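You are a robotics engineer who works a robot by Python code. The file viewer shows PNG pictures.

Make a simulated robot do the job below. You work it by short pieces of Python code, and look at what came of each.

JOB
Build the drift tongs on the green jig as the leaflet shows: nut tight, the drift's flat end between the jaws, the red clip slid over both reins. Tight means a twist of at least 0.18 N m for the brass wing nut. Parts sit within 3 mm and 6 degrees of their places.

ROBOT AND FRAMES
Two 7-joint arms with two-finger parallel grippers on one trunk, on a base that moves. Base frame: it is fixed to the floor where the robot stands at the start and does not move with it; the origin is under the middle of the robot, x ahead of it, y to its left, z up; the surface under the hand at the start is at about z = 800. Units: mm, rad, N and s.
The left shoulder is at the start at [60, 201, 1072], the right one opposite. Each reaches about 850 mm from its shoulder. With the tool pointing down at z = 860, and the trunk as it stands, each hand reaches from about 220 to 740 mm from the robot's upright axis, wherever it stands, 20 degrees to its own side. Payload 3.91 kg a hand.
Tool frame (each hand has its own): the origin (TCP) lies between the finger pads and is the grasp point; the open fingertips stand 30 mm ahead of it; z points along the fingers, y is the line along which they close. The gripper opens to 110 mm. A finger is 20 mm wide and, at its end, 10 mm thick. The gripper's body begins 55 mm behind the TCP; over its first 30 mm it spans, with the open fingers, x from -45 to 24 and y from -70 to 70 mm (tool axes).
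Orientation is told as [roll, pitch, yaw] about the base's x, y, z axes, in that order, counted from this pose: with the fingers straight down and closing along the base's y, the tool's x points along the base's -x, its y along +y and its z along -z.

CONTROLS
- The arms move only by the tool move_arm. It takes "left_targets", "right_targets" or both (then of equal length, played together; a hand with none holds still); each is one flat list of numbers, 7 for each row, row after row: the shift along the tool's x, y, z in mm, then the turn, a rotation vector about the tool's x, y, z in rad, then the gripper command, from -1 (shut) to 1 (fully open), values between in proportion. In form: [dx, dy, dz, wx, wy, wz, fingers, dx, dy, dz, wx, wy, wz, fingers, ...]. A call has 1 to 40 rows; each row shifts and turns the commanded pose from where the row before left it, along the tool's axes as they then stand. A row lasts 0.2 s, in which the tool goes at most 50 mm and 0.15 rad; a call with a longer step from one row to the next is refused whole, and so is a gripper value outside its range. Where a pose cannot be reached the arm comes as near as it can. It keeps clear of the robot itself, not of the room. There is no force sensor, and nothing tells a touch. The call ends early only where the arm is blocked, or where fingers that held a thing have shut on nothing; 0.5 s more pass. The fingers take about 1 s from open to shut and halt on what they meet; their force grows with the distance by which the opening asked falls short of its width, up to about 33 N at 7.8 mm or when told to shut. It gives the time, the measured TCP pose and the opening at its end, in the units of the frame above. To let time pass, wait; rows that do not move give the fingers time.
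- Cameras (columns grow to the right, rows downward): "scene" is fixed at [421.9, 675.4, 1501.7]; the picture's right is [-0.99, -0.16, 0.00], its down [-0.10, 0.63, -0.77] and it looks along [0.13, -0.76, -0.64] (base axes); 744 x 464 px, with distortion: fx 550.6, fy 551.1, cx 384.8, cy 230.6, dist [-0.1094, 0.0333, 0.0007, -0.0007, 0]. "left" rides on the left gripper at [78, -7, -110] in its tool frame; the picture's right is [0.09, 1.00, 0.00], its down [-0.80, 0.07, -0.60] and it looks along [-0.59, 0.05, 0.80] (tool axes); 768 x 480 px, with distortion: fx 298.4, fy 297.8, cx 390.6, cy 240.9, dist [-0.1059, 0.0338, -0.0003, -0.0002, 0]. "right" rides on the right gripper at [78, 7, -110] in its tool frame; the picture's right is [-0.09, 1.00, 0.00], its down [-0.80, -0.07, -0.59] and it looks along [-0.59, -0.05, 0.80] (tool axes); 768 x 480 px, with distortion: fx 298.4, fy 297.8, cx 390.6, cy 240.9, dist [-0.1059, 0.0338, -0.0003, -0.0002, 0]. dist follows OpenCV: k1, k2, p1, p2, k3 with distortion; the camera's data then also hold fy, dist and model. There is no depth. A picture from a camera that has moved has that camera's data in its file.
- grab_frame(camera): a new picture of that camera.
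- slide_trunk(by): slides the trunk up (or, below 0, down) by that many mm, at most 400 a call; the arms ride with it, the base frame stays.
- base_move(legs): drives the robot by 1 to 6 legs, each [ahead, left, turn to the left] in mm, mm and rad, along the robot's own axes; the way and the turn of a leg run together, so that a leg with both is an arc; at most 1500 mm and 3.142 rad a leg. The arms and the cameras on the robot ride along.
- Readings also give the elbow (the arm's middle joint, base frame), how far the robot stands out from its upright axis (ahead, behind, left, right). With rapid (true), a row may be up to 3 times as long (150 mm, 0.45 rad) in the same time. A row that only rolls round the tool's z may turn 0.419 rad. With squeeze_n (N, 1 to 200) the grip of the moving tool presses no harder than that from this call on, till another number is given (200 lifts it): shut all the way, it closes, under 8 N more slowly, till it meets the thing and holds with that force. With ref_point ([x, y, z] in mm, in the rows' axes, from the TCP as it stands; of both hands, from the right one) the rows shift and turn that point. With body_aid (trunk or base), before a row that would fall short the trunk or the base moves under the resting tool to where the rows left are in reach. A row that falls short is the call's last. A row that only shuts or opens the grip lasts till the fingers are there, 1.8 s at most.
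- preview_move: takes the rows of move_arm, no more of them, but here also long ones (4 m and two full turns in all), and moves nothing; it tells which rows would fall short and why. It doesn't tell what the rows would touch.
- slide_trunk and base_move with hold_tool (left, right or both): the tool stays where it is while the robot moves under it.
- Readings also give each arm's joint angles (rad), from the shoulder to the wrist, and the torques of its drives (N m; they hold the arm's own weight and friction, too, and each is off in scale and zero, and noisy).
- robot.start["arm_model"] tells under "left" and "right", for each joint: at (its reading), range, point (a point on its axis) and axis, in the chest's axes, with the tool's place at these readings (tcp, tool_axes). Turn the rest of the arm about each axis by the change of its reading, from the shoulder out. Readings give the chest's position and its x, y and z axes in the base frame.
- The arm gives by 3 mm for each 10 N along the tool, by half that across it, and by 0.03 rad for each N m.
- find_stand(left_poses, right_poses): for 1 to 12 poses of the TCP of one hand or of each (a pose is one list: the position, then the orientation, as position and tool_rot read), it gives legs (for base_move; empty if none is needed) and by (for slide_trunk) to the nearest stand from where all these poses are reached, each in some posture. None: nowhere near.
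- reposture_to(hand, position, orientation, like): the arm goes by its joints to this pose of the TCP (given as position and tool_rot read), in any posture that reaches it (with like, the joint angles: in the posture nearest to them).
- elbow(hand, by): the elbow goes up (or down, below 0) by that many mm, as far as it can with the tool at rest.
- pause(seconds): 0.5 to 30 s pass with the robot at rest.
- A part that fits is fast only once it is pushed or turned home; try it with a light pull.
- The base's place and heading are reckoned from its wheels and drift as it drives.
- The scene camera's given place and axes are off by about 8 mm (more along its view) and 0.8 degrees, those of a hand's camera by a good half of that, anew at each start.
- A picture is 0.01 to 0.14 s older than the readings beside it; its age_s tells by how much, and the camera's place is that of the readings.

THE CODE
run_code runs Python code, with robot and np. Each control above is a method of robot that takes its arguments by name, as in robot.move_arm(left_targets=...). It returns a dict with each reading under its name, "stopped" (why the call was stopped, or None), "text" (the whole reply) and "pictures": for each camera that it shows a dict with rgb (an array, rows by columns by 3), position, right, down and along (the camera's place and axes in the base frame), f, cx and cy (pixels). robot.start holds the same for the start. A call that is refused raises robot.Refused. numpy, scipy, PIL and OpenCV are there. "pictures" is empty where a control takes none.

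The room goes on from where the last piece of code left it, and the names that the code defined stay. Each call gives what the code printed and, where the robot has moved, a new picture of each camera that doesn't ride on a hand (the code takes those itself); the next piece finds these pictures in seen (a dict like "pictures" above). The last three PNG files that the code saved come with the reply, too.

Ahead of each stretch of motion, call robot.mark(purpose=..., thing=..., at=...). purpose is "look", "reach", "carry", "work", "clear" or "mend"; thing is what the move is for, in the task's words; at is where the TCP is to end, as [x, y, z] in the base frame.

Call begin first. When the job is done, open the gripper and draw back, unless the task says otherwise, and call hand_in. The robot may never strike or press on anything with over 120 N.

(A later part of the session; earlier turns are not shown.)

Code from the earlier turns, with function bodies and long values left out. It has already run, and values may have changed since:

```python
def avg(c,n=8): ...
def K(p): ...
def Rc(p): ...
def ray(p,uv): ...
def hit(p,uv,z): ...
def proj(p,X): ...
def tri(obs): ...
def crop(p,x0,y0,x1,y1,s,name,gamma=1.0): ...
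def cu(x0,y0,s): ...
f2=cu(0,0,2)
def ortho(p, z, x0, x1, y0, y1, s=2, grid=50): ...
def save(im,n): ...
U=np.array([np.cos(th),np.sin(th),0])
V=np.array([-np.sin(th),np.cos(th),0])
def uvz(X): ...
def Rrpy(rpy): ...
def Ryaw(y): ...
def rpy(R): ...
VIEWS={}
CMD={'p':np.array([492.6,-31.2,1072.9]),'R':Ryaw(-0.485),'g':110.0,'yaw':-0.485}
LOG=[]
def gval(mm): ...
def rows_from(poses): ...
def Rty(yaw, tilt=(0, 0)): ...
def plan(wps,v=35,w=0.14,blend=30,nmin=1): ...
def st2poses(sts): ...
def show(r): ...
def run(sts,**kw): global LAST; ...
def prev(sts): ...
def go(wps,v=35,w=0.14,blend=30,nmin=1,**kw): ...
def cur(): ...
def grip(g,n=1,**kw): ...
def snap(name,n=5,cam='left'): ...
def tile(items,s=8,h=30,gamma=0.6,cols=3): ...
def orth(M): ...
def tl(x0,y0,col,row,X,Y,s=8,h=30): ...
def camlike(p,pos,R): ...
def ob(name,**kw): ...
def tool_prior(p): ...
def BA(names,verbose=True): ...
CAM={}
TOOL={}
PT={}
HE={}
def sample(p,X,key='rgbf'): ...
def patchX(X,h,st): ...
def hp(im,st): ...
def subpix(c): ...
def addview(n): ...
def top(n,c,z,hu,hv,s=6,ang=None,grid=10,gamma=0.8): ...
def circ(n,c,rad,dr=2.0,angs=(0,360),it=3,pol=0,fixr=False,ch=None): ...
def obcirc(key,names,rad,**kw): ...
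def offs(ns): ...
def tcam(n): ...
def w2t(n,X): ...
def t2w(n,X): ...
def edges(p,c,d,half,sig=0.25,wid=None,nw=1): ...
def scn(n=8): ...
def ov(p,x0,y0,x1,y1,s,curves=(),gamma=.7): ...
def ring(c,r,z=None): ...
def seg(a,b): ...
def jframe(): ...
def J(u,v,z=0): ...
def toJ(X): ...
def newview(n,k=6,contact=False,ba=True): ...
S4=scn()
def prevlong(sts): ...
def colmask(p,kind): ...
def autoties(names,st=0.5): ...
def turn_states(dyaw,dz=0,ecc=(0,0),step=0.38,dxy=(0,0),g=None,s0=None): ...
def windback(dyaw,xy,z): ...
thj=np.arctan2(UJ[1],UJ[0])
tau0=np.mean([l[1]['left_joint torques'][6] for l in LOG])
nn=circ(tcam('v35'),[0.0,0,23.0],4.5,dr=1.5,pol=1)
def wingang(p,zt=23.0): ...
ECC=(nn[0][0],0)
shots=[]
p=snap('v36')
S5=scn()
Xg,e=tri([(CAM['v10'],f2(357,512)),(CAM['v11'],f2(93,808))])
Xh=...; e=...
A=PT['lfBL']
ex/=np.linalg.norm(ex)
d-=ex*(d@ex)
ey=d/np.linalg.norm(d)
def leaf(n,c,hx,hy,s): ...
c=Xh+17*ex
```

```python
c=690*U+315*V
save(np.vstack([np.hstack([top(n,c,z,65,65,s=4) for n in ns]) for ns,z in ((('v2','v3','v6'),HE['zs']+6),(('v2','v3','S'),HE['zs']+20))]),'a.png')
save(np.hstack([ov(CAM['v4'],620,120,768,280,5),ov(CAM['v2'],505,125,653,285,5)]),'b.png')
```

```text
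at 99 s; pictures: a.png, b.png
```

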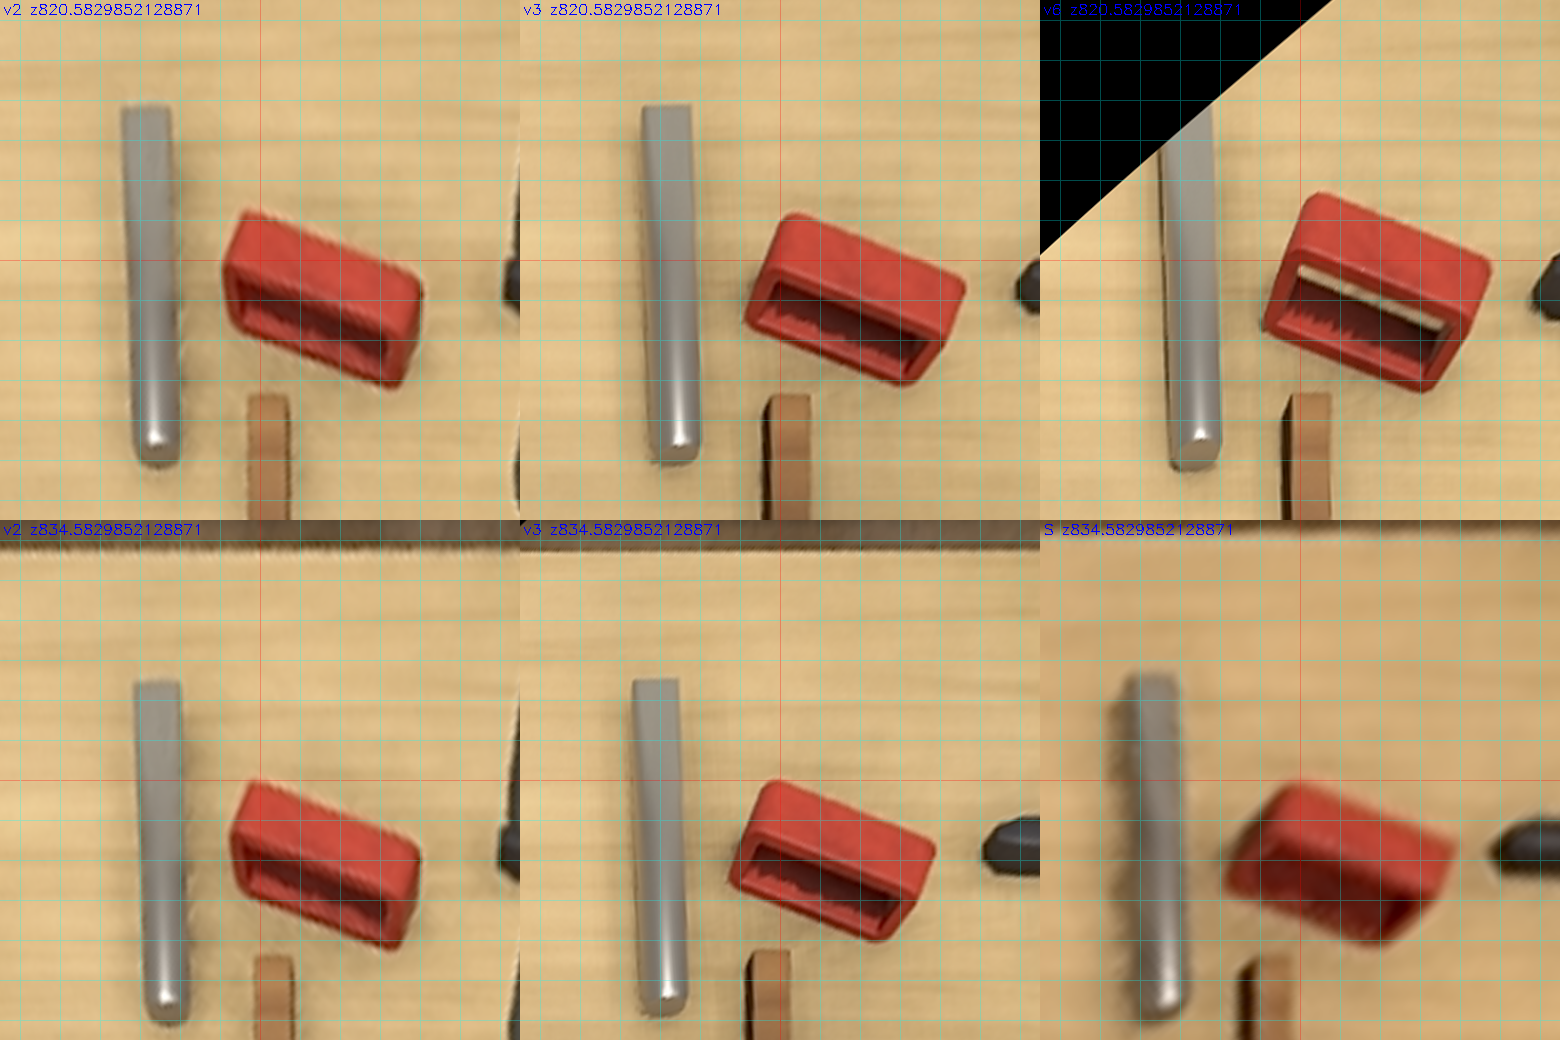

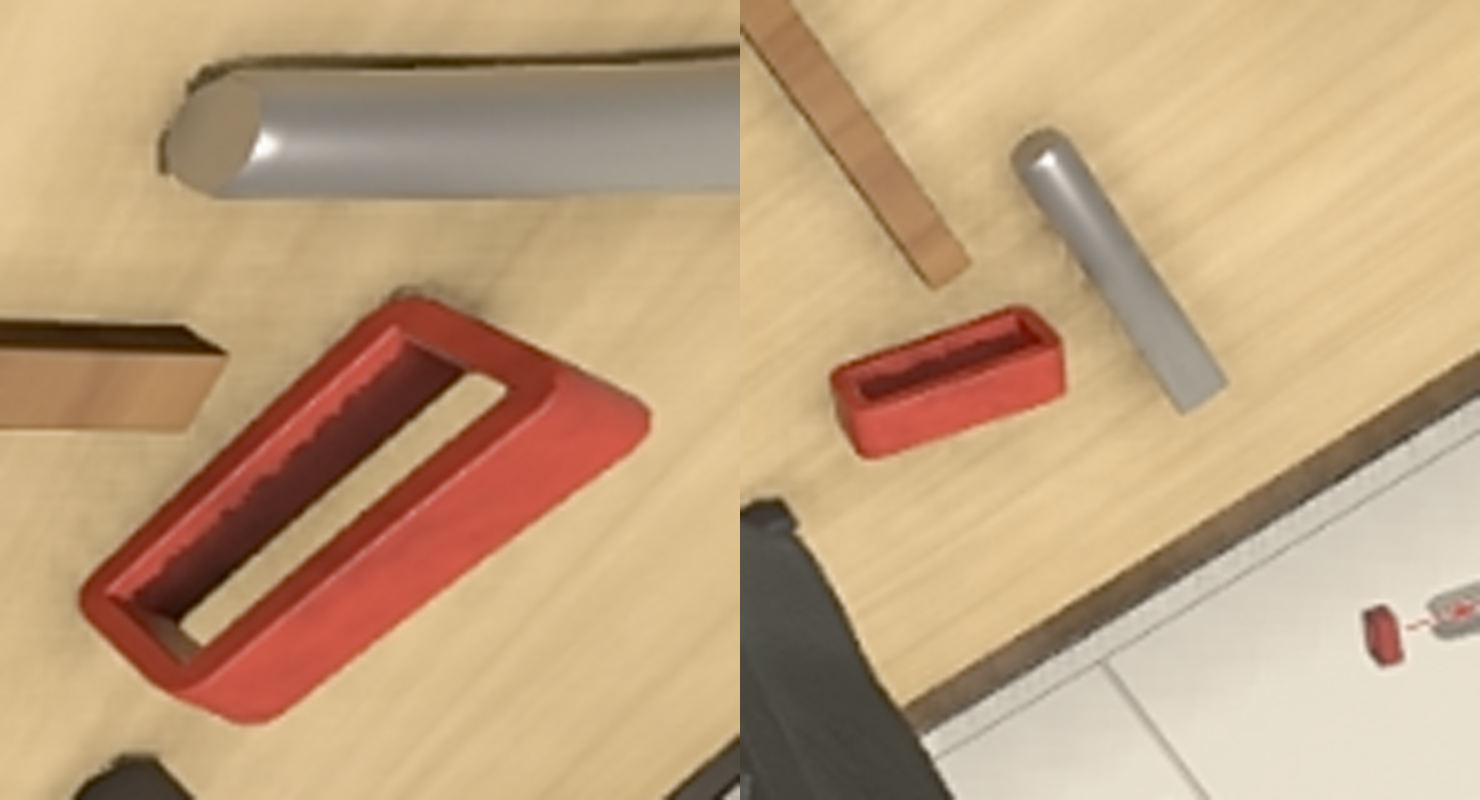

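```python
gp=663.3*U+341.55*V; gp[2]=HE['zs']+32
off=np.array([-1.8,0,0.8]); yaw=-0.299+np.pi
s_=dict(CMD); CMD['g']=28
sts=plan([dict(dp=[0,0,45]),dict(p=gp-off+[0,0,75],yaw=yaw,g=20),dict(p=gp-off+[0,0,35])],blend=18,v=36); CMD.update(s_)
e=sts[-1].copy(); e[2]-=35
t=robot.preview_move(left_targets=rows_from(st2poses(list(sts)+[e])))['text']; print(t)
if 'every row' in t:
    robot.mark(purpose='clear',thing='brass wing nut',at=(CMD['p']+[0,0,45]).tolist())
    r=grip(28)
    p=snap('v37'); addview('v37'); save(ov(p,350,150,440,270,8,[]),'b.png')
    robot.mark(purpose='reach',thing='drift',at=gp.tolist())
    r=run(sts)
    p=newview('v38'); crop(p,0,0,768,480,2,'a.png',gamma=.8)
    S6=scn(); crop(S6,340,300,430,390,10,'c.png',gamma=.7)
```

```text
every row is in reach
t 100.2 stopped None pos [490.8, 153.5, 885.8] rot [0.004, -0.002, 1.081] open 27.8
  cmd [491.6 153.5 885.3] 1.083 q [0.054, 0.347, -0.494, 2.201, -0.319, 0.478, 1.326] tau [-3.43, -11.83, 1.45, -3.17, 0.19, -0.13, 0.24] chest z 1070.2
t 104.0 stopped None pos [738.7, 109.2, 880.0] rot [-0.001, -0.002, 2.845] open 19.0
  cmd [739.6 110.9 880.8] 2.843 q [0.052, 0.944, -0.688, 1.162, 0.269, 1.007, 2.747] tau [-7.91, -23.89, -1.05, -5.59, 0.12, -0.19, 0.2] chest z 1072.6
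ties 178 71
v38 [738.6 109.6 880.3] off [-0.99 -1.21 -0.43] [2.8 1.9 1.5]
at 104 s; pictures: scene, b.png, a.png, c.png
```

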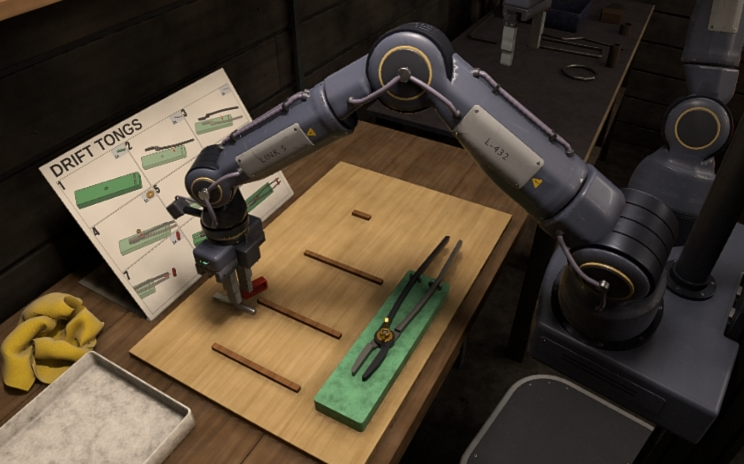

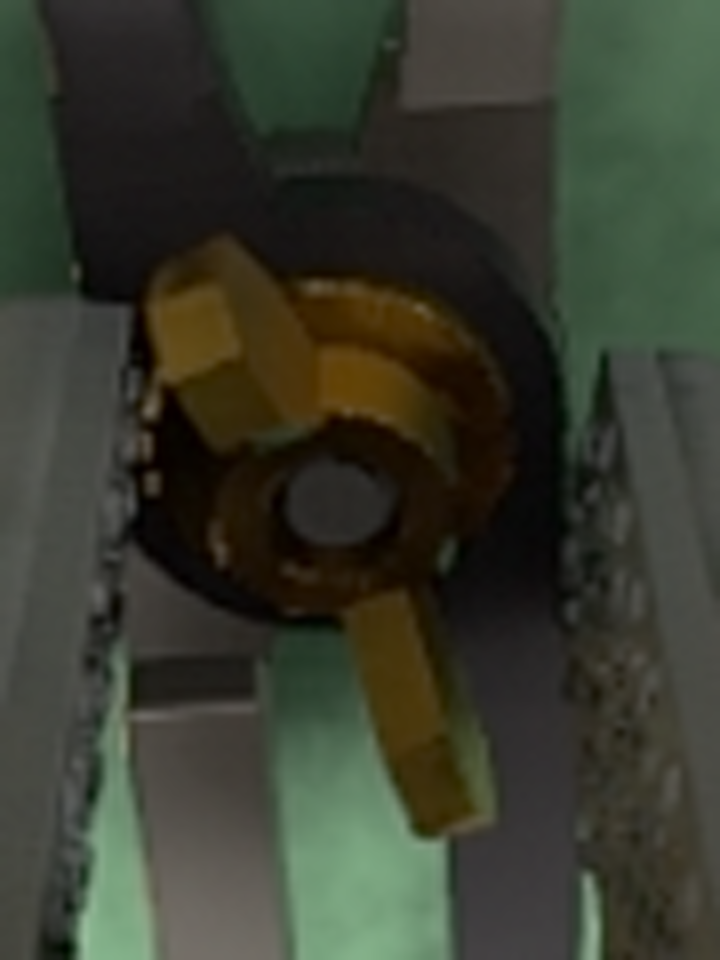

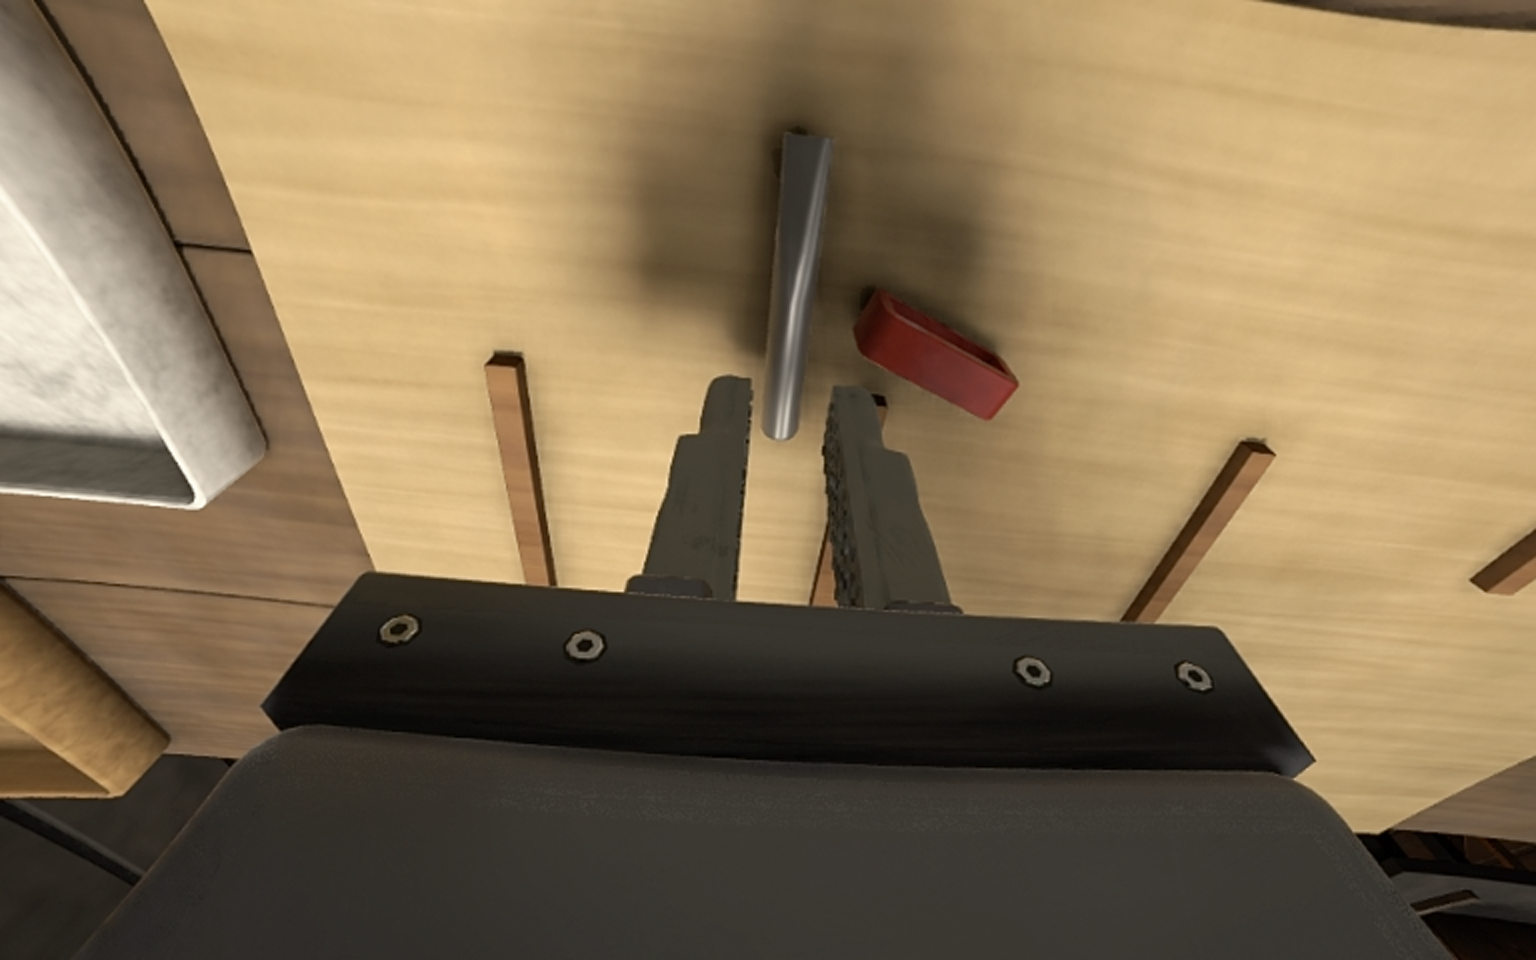

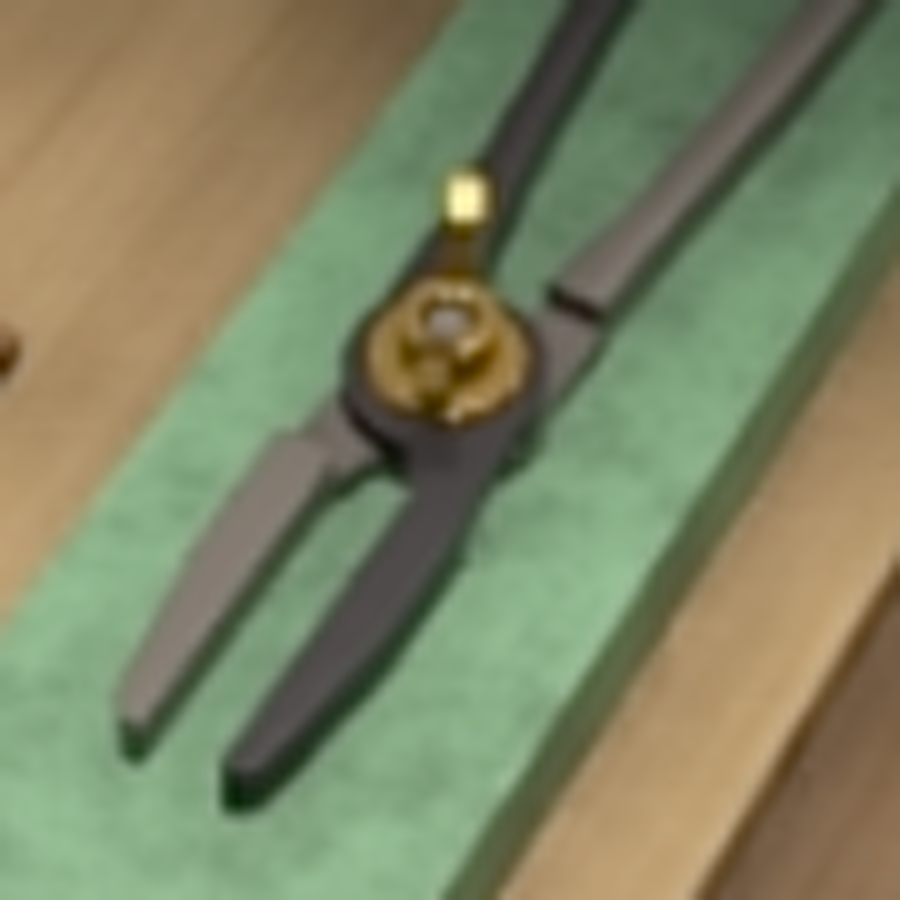

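```python
zt=TOOL['v38'][0][2]-HE['zs']-6
def driftline(n,zt,xs,half=9):
    ys=[]
    for x in xs:
        e=edges(tcam(n),[x,0,zt],[0,1,0],half,wid=[2,0,0])
        lo=max([q for q in e if q[0]<-4.5],key=lambda q:q[1])[0]; hi=max([q for q in e if q[0]>4.5],key=lambda q:q[1])[0]
        ys.append((lo+hi)/2); print(x,lo,hi,round(hi-lo,2),round((lo+hi)/2,2))
    return np.polyfit(xs,ys,1)
k,y0=driftline('v38',zt,[-12,0,15,30,45,60]); print(k,y0)
print(edges(tcam('v38'),[65,y0+2,zt],[1,0,0],6,wid=[0,2,0]),edges(tcam('v38'),[-22,y0,zt],[1,0,0],6,wid=[0,1,0]))
if abs(y0)<2 and abs(k)<0.03:
    d=CMD['R']@[0,y0,0]; d[2]=HE['zs']+32-TOOL['v38'][0][2]
    r=go([dict(dp=d,yaw=CMD['yaw']-k)],v=16)
    p=newview('v39'); crop(p,250,20,580,260,4,'a.png',gamma=.8)
    zt=TOOL['v39'][0][2]-HE['zs']-6; print(zt,driftline('v39',zt,[15,30,45,60]))
    crop(p,420,140,560,260,9,'b.png',gamma=.6)
```

```text
Traceback (most recent call last):
  File "code52", line 10, in <module>
    k,y0=driftline('v38',zt,[-12,0,15,30,45,60]); print(k,y0)
         ~~~~~~~~~^^^^^^^^^^^^^^^^^^^^^^^^^^^^^^
  File "code52", line 7, in driftline
    lo=max([q for q in e if q[0]<-4.5],key=lambda q:q[1])[0]; hi=max([q for q in e if q[0]>4.5],key=lambda q:q[1])[0]
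                                                                 ~~~^^^^^^^^^^^^^^^^^^^^^^^^^^^^^^^^^^^^^^^^^^^^^^
ValueError: max() iterable argument is empty
at 104 s; pictures: none, as the robot has not moved
```

```python
for x in [-12,0,15,30,45,60]: print(x,edges(tcam('v38'),[x,0,zt],[0,1,0],10,wid=[2,0,0]))
save(np.hstack([top(n,690*U+315*V,HE['zs']+6,55,55,s=7) for n in ('v3','v38')]),'a.png')
```

```text
-12 [(-9.6, 60), (-6.6, 37), (-1.65, 77), (0.85, 88), (2.1, 144)]
0 [(-5.9, 32), (-1.45, 58), (0.2, 38), (2.4, 53)]
15 [(-1.05, 189), (0.25, 121), (2.5, 71)]
30 [(-7.0, 45), (0.0, 128), (1.3, 87), (3.5, 79)]
45 [(-7.0, 24), (1.3, 68), (2.55, 40), (4.15, 49), (5.6, 26)]
60 [(-9.55, 9), (-7.25, 37), (-6.35, 15), (2.65, 36), (3.9, 15), (5.15, 10)]
at 104 s; pictures: a.png
```

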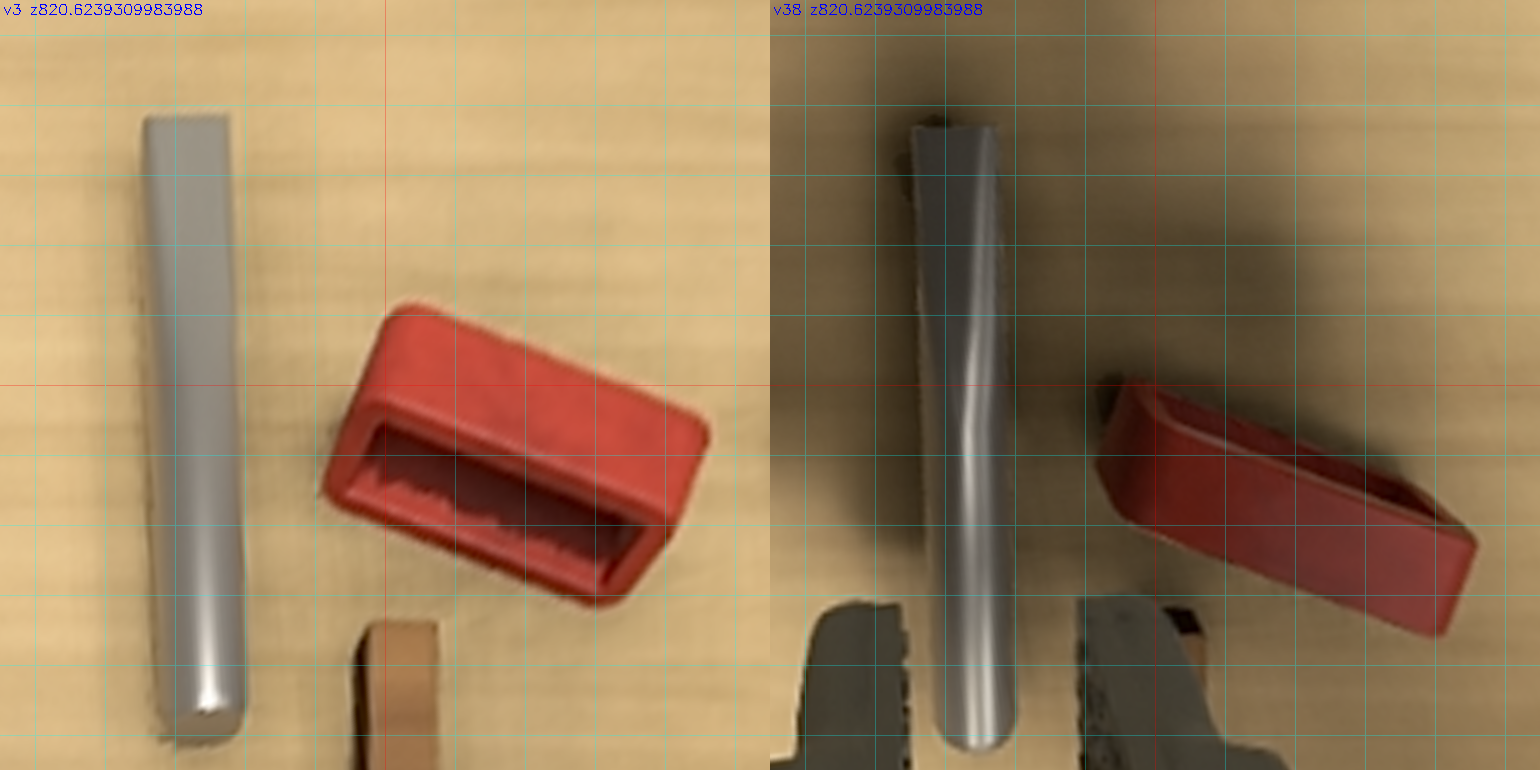

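```python
off=TOOL['v38'][0]-VIEWS['v38']['cmd']['p']
gp=663.3*U+341.4*V; gp[2]=HE['zs']+32
r=go([dict(p=gp-off,yaw=CMD['yaw']+0.002)],v=16)
p=newview('v39'); crop(p,250,20,580,260,4,'a.png',gamma=.8)
zt=TOOL['v39'][0][2]-HE['zs']-6
for x in [-14,0,15,30,45,60]: print(x,edges(tcam('v39'),[x,0,zt],[0,1,0],8,wid=[2,0,0]))
crop(p,420,140,560,260,9,'b.png',gamma=.6)
```

```text
t 105.4 stopped None pos [736.9, 110.9, 846.6] rot [-0.001, -0.002, 2.843] open 19.0
  cmd [738.7 111.9 847.1] 2.845 q [0.082, 0.995, -0.67, 1.175, 0.288, 0.941, 2.73] tau [-7.91, -25.06, -1.56, -5.68, 0.13, -0.21, 0.21] chest z 1072.6
ties 185 72
v39 [736.6 111.7 846.6] off [-2.1  -0.21 -0.43] [ 2.1  1.2 -1.6]
-14 [(-0.25, 142), (1.0, 93), (2.2, 135), (3.45, 172), (6.9, 55)]
0 [(-0.45, 51), (1.35, 29), (3.5, 68)]
15 [(-5.75, 36), (-0.6, 16), (1.45, 15), (2.7, 24), (3.85, 29), (6.85, 19)]
30 [(-5.75, 76), (1.4, 127), (2.6, 57), (4.6, 86), (6.85, 34)]
45 [(-5.9, 71), (2.7, 77), (3.7, 24), (4.4, 20), (5.4, 63), (6.8, 26)]
60 [(-5.9, 59), (-5.1, 21), (3.75, 46), (5.7, 20), (6.8, 18)]
at 105 s; pictures: scene, a.png, b.png
```

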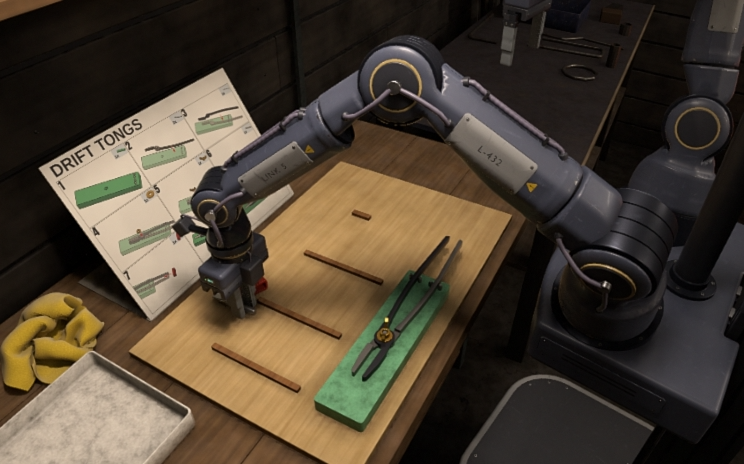

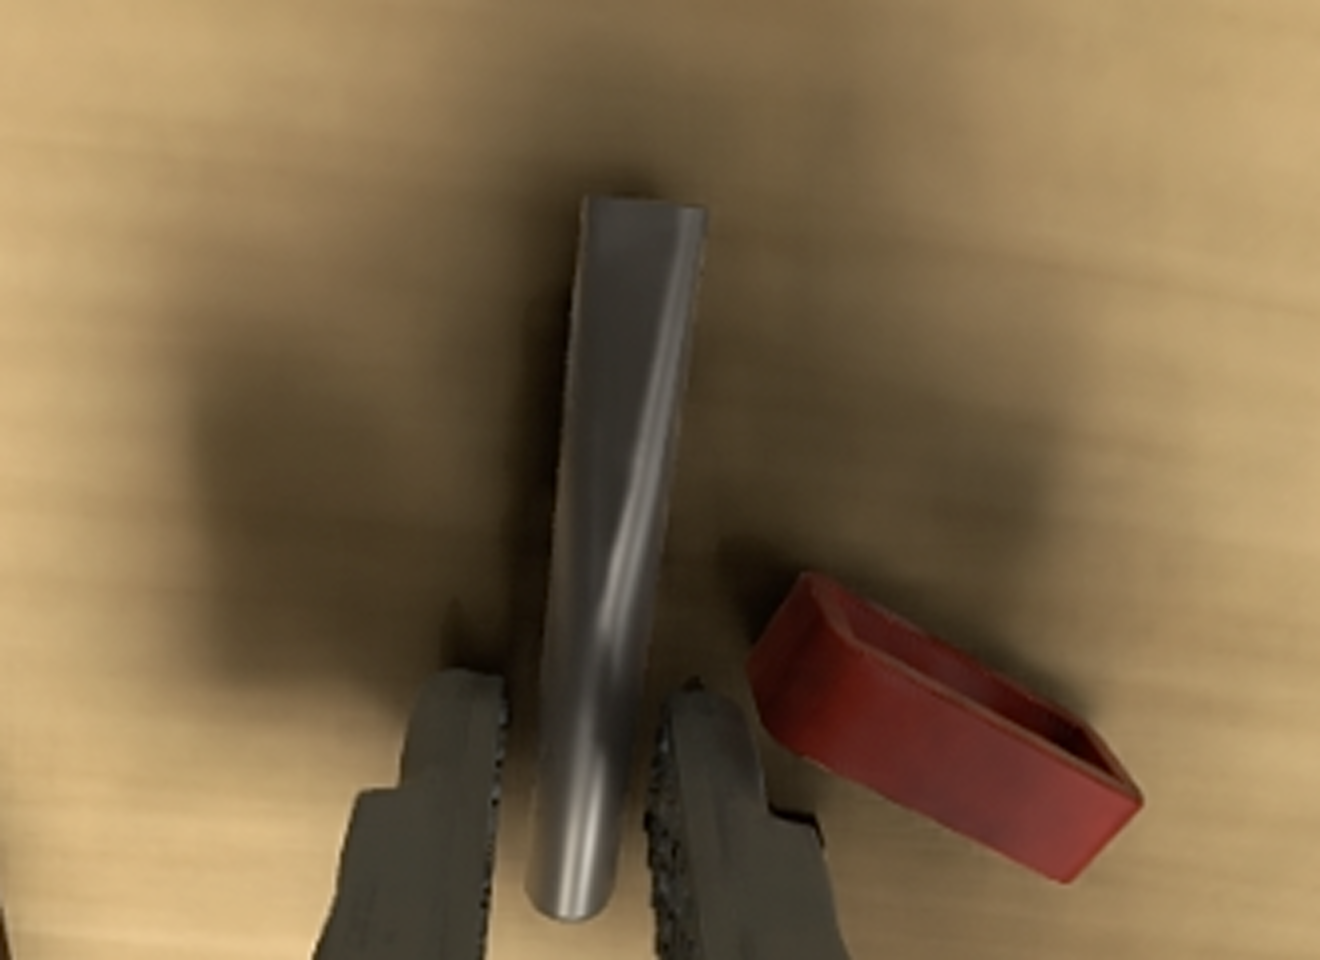

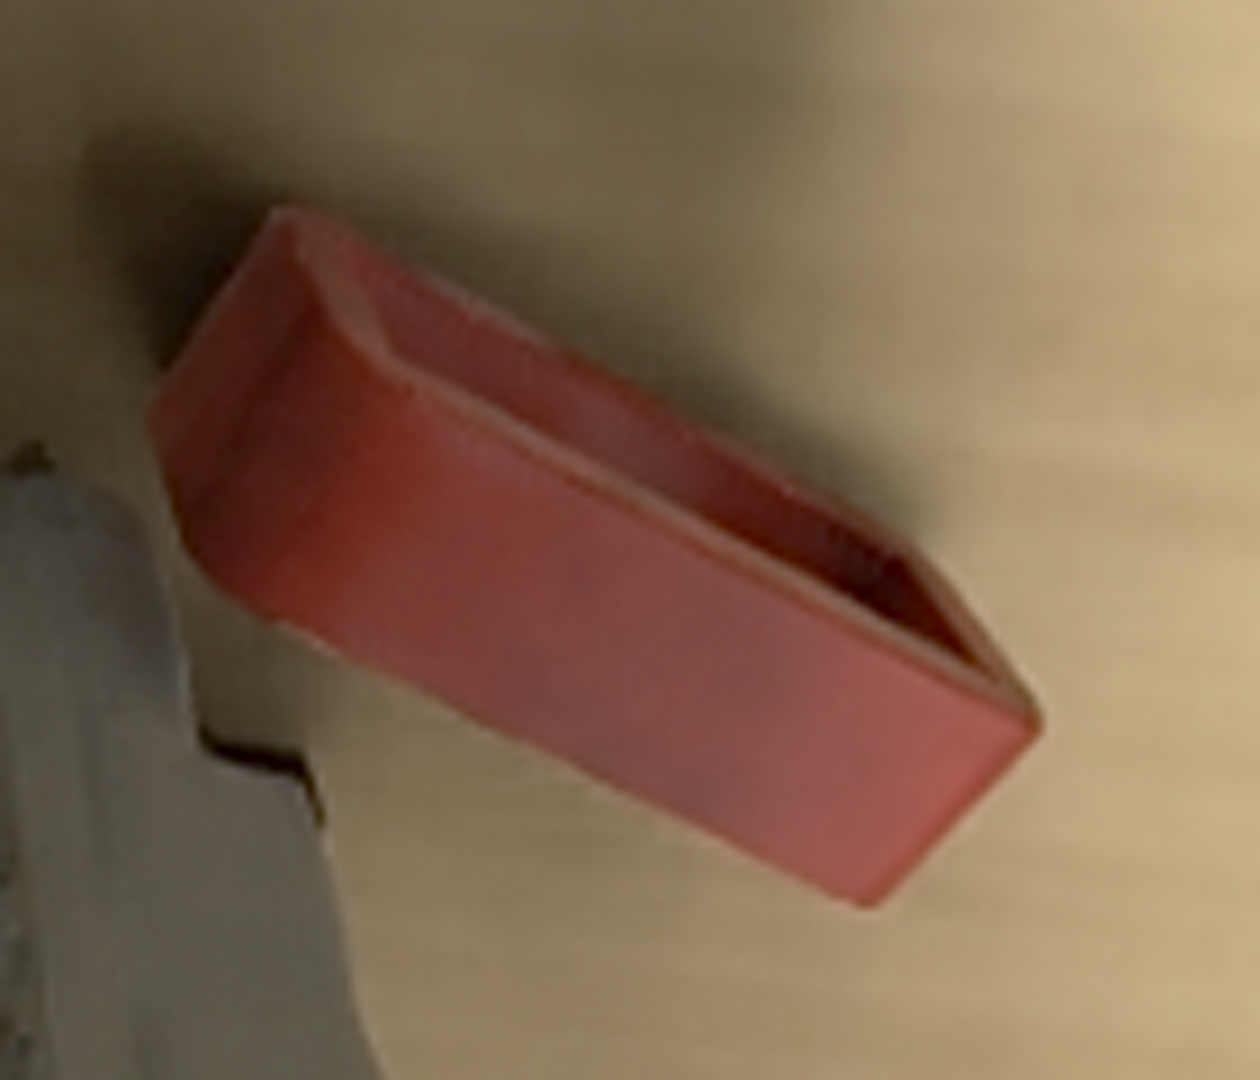

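```python
r=grip(0)
p=snap('v40'); zt=26.0
for x in [30,45,60]: print(x,edges(tcam('v40'),[x,0,zt],[0,1,0],8,wid=[2,0,0]))
e=edges(tcam('v40'),[64,0,zt-1.5],[1,0,0],4,wid=[0,4,0]); print(e); xe=64+max(e,key=lambda q:q[1])[0]
UJ,VJ=jframe(); thj=np.arctan2(UJ[1],UJ[0]); yaw=thj+np.pi/2-0.004
tp=J(0.8,39+xe,32); off=np.array([-1.2,0,0.4]); print(xe,tp)
robot.mark(purpose='carry',thing='drift',at=tp.tolist())
sts=plan([dict(dp=[0,0,62]),dict(p=tp-off+[0,0,42],yaw=yaw),dict(p=tp-off+[0,0,14])],v=32,blend=22); prev(sts)
r=run(sts)
p=newview('v41'); crop(p,250,0,580,260,4,'a.png',gamma=.8)
```

```text
t 106.2 stopped None pos [736.4, 111.5, 846.5] rot [-0.001, -0.002, 2.843] open 11.1
  cmd [738.7 111.9 847.1] 2.845 q [0.084, 0.995, -0.67, 1.175, 0.288, 0.941, 2.728] tau [-8.39, -25.39, -1.59, -5.97, 0.08, -0.11, 0.23] chest z 1072.6
30 [(-6.1, 66), (1.0, 126), (2.2, 52), (4.25, 82), (6.4, 36)]
45 [(-6.1, 66), (-5.05, 19), (2.5, 76), (3.45, 21), (4.2, 22), (5.15, 69), (6.65, 46)]
60 [(-6.05, 56), (-5.2, 20), (3.65, 47), (5.6, 21), (6.7, 31)]
[(1.65, 39), (3.15, 21)]
65.65 [524.80093676 252.27756733 871.56958275]
every row is in reach
t 109.9 stopped None pos [524.7, 253.0, 886.1] rot [0.003, -0.002, 1.244] open 11.1
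  cmd [526.  252.3 885.2] 1.242 q [0.368, 0.356, -0.482, 2.011, -0.152, 0.564, 1.044] tau [-4.56, -14.81, 0.31, -3.48, 0.16, -0.19, 0.24] chest z 1070.3
ties 187 71
v41 [524.5 253.  885.4] off [-1.45  0.77  0.19] [2.2 1.8 0.2]
at 110 s; pictures: scene, a.png
```

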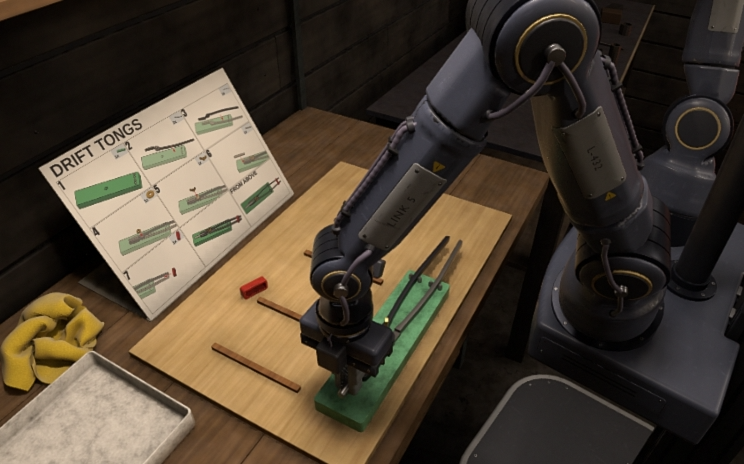

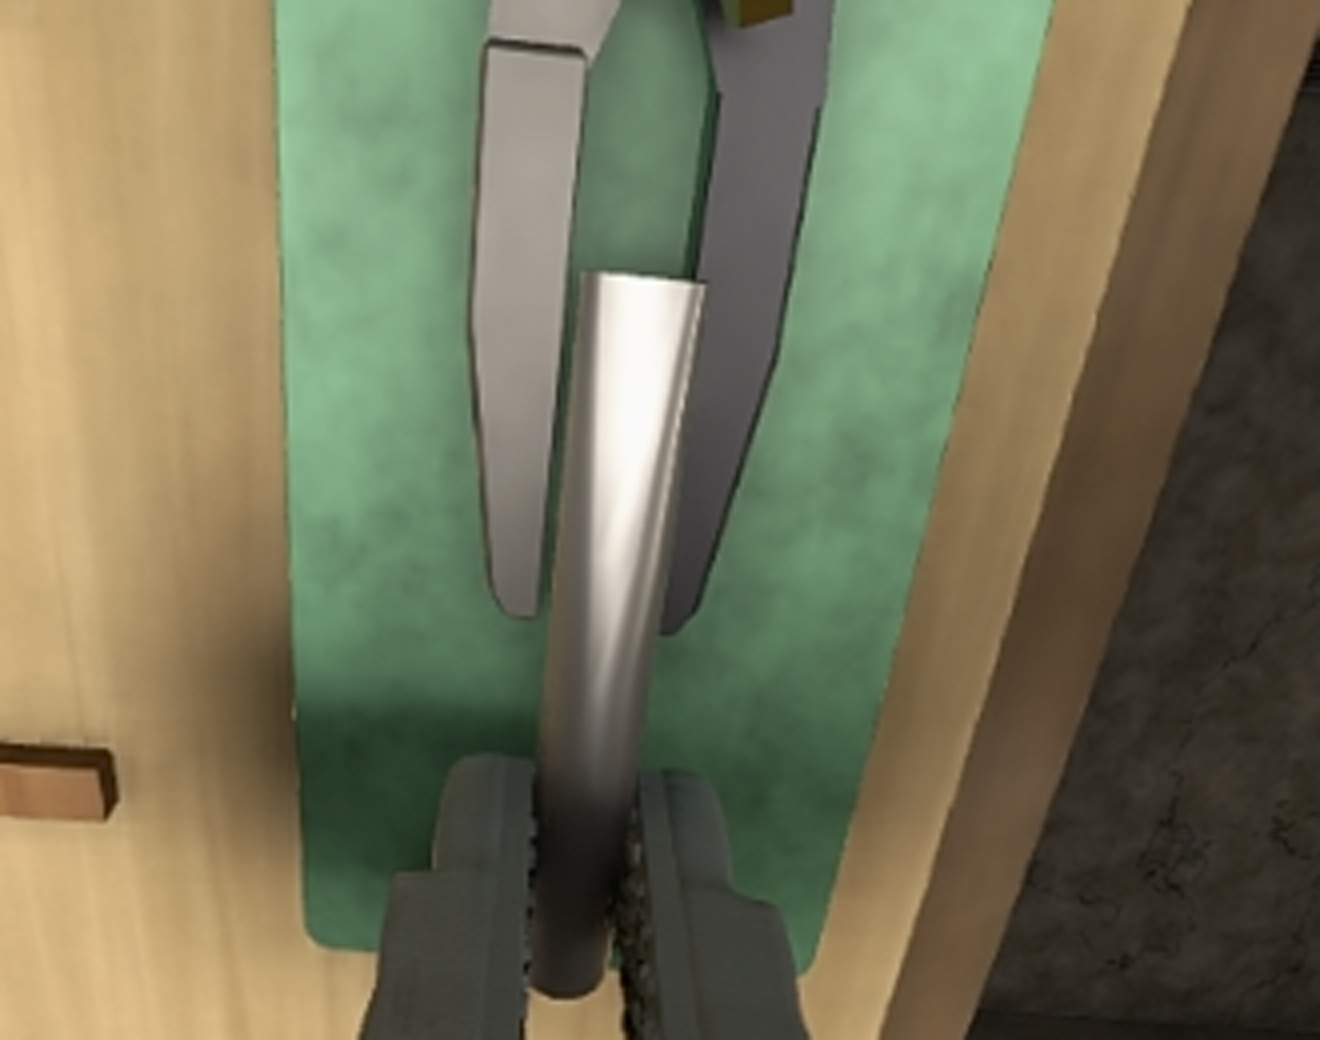

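```python
UJ,VJ=jframe()
for v in (27,33,37,50,65,76): print('jaws',v,edges(CAM['v41'],J(0,v,12),UJ,10,wid=1.5*VJ))
zd=TOOL['v41'][0][2]-26-HE['zj']; print(zd)
for v in (42,55,70,85): print('drift',v,edges(CAM['v41'],J(0,v,zd),UJ,9,wid=1.5*VJ))
print('end',edges(CAM['v41'],J(0,39,zd+1.5),VJ,4,wid=3*UJ))
print('jaw tips',edges(CAM['v41'],J(9,80,12),VJ,4,wid=.5*UJ),edges(CAM['v41'],J(-7.6,80,12),VJ,4,wid=.3*UJ))
for v in (30,80,130): print('jig',edges(CAM['v41'],J(40,v,0),UJ,3,wid=2*VJ),edges(CAM['v41'],J(-40,v,0),UJ,3,wid=2*VJ))
save(np.vstack([top('v41',J(0,65),HE['zj']+z,20,50,s=14,ang=thj,gamma=.7,grid=5) for z in (12,zd)]),'a.png')
```

```text
jaws 27 [(-6.15, 118), (-4.6, 112), (7.4, 191)]
jaws 33 [(-6.05, 122), (-4.6, 115), (7.5, 196)]
jaws 37 [(-6.1, 120), (-4.5, 114), (7.55, 175)]
jaws 50 [(-6.65, 199), (-5.8, 91), (-4.85, 212), (3.45, 197), (6.1, 102), (7.5, 221)]
jaws 65 [(-6.05, 173), (-5.1, 95), (-3.8, 151), (0.0, 47), (2.35, 164), (6.15, 79), (7.75, 125)]
jaws 76 [(-7.25, 59), (-5.55, 87), (-4.45, 38), (-2.75, 118), (1.45, 98), (6.1, 56), (7.8, 79)]
19.689487735141938
drift 42 [(-6.05, 186), (-4.6, 191), (4.15, 240), (6.15, 64), (7.6, 201)]
drift 55 [(-5.5, 207), (-4.65, 99), (-3.65, 228), (3.25, 205), (6.25, 97), (7.65, 205)]
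drift 70 [(-6.45, 44), (-5.0, 115), (-3.95, 54), (-2.55, 127), (2.1, 126), (6.35, 75), (7.8, 99)]
drift 85 [(-6.15, 20), (-4.15, 30), (-1.4, 40), (0.85, 41), (6.2, 28)]
end [(0.85, 421)]
jaw tips [(-1.55, 71), (-0.8, 30)] [(-1.3, 14), (-0.5, 56)]
jig [(-0.8, 111), (-0.05, 46)] [(-0.5, 38), (0.1, 78)]
jig [(-0.7, 64)] [(-0.2, 37)]
jig [(-0.45, 106)] [(-0.15, 98)]
at 110 s; pictures: a.png
```

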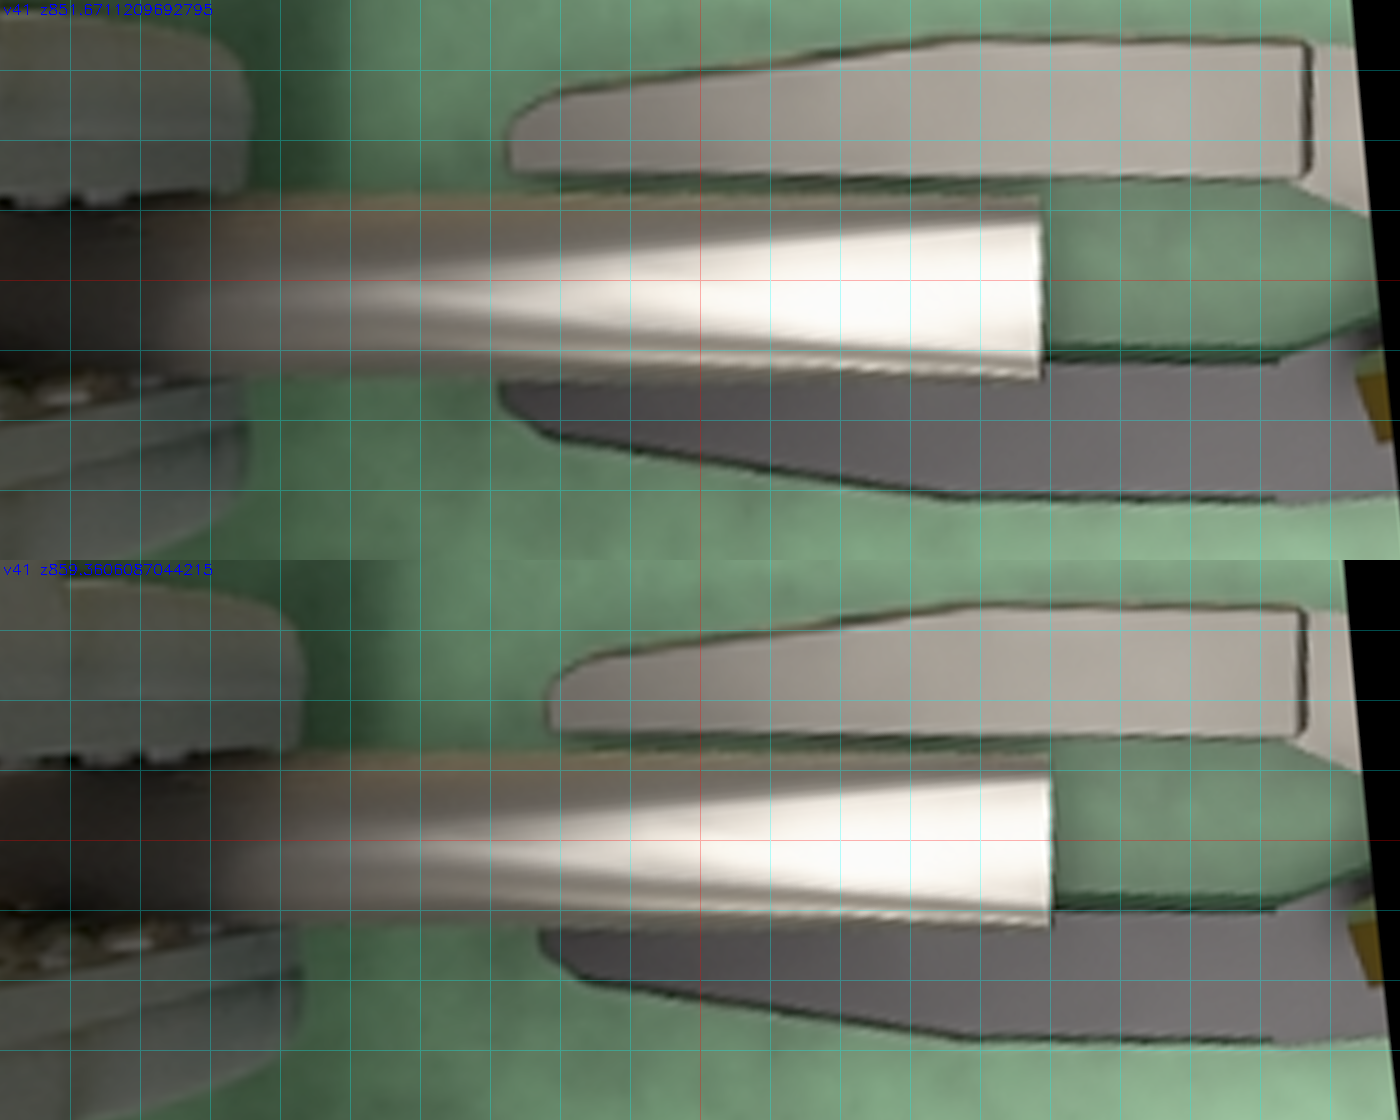

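```python
r=go([dict(dp=1.1*UJ-1.1*VJ+[0,0,-4],yaw=CMD['yaw']-0.003)],v=3)
p=newview('v42')
def chk(n):
    zd=TOOL[n][0][2]-26-HE['zj']; print('zd',zd)
    for v in (30,): print('jaws',v,edges(CAM[n],J(0,v,12),UJ,10,wid=1.5*VJ))
    for v in (42,85): print('drift',v,edges(CAM[n],J(0,v,zd),UJ,9,wid=1.5*VJ))
    print('end',edges(CAM[n],J(0,39,zd+1.5),VJ,4,wid=3*UJ))
    save(np.vstack([top(n,J(0,65),HE['zj']+z,20,50,s=14,ang=thj,gamma=.7,grid=5) for z in (zd,)]),'a.png')
chk('v42')
```

```text
t 111.0 stopped None pos [524.5, 251.5, 881.0] rot [0.003, -0.002, 1.244] open 11.1
  cmd [526.7 250.9 881.2] 1.239 q [0.368, 0.37, -0.478, 2.012, -0.148, 0.55, 1.047] tau [-3.43, -15.1, 0.89, -3.42, 0.13, -0.16, 0.24] chest z 1070.3
ties 187 71
v42 [524.5 251.2 881.4] off [-2.16  0.36  0.25] [1.6 2.5 3.5]
zd 15.766600357949642
jaws 30 [(-6.55, 122), (-4.9, 117), (7.05, 166)]
drift 42 [(-5.45, 212), (-4.75, 64), (-3.95, 200), (4.6, 238), (6.45, 69), (7.2, 216)]
drift 85 [(-5.6, 11), (-3.75, 24), (-0.95, 31), (1.55, 32), (6.8, 25)]
end [(-0.9, 412)]
at 111 s; pictures: scene, a.png
```

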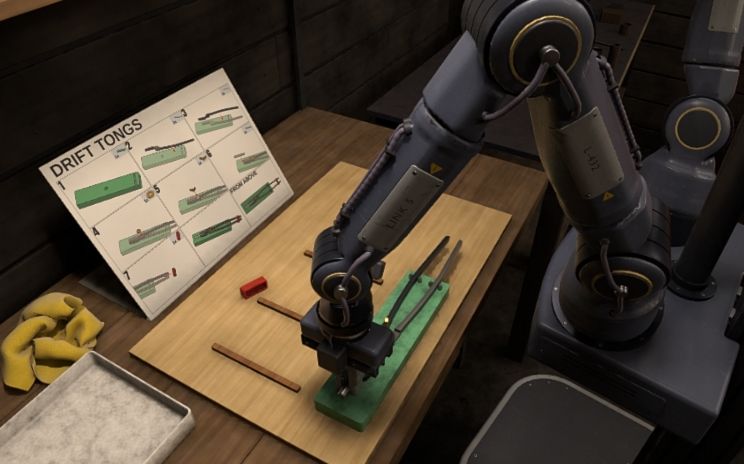

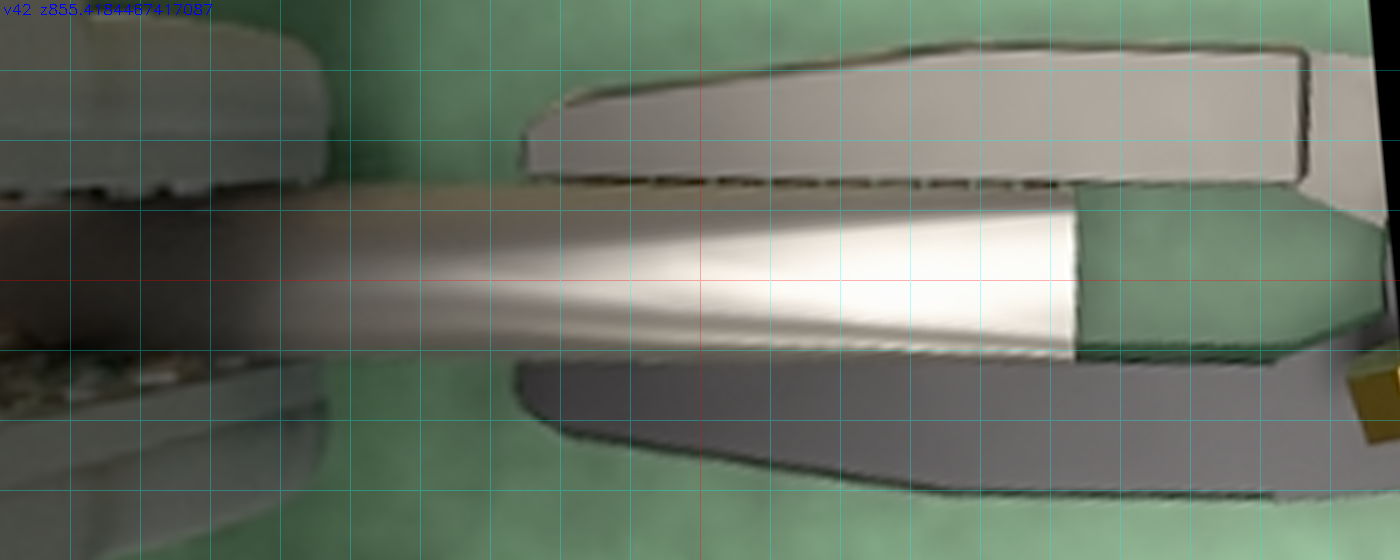

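```python
r=go([dict(dp=0.5*VJ+[0,0,-9.9])],v=4)
p=newview('v43',contact=True); chk('v43')
```

```text
t 112.3 stopped None pos [526.1, 251.1, 871.6] rot [0.005, -0.003, 1.241] open 11.1
  cmd [526.9 251.4 871.3] 1.239 q [0.384, 0.398, -0.471, 2.011, -0.136, 0.522, 1.035] tau [-4.9, -14.68, 0.98, -3.84, 0.32, -0.33, 0.31] chest z 1070.4
ties 187 71
v43 [525.5 251.4 871.5] off [-1.34  0.09  0.25] [4.3 2.7 2.1]
zd 5.857103560031533
jaws 30 [(-5.9, 135), (-4.2, 119), (7.65, 161)]
drift 42 [(-6.5, 125), (-4.65, 152), (-3.15, 201), (5.45, 245), (7.5, 231)]
drift 85 [(-4.85, 14), (-2.8, 27), (-0.1, 33), (2.45, 37)]
end [(-0.3, 371)]
at 112 s; pictures: scene, a.png
```

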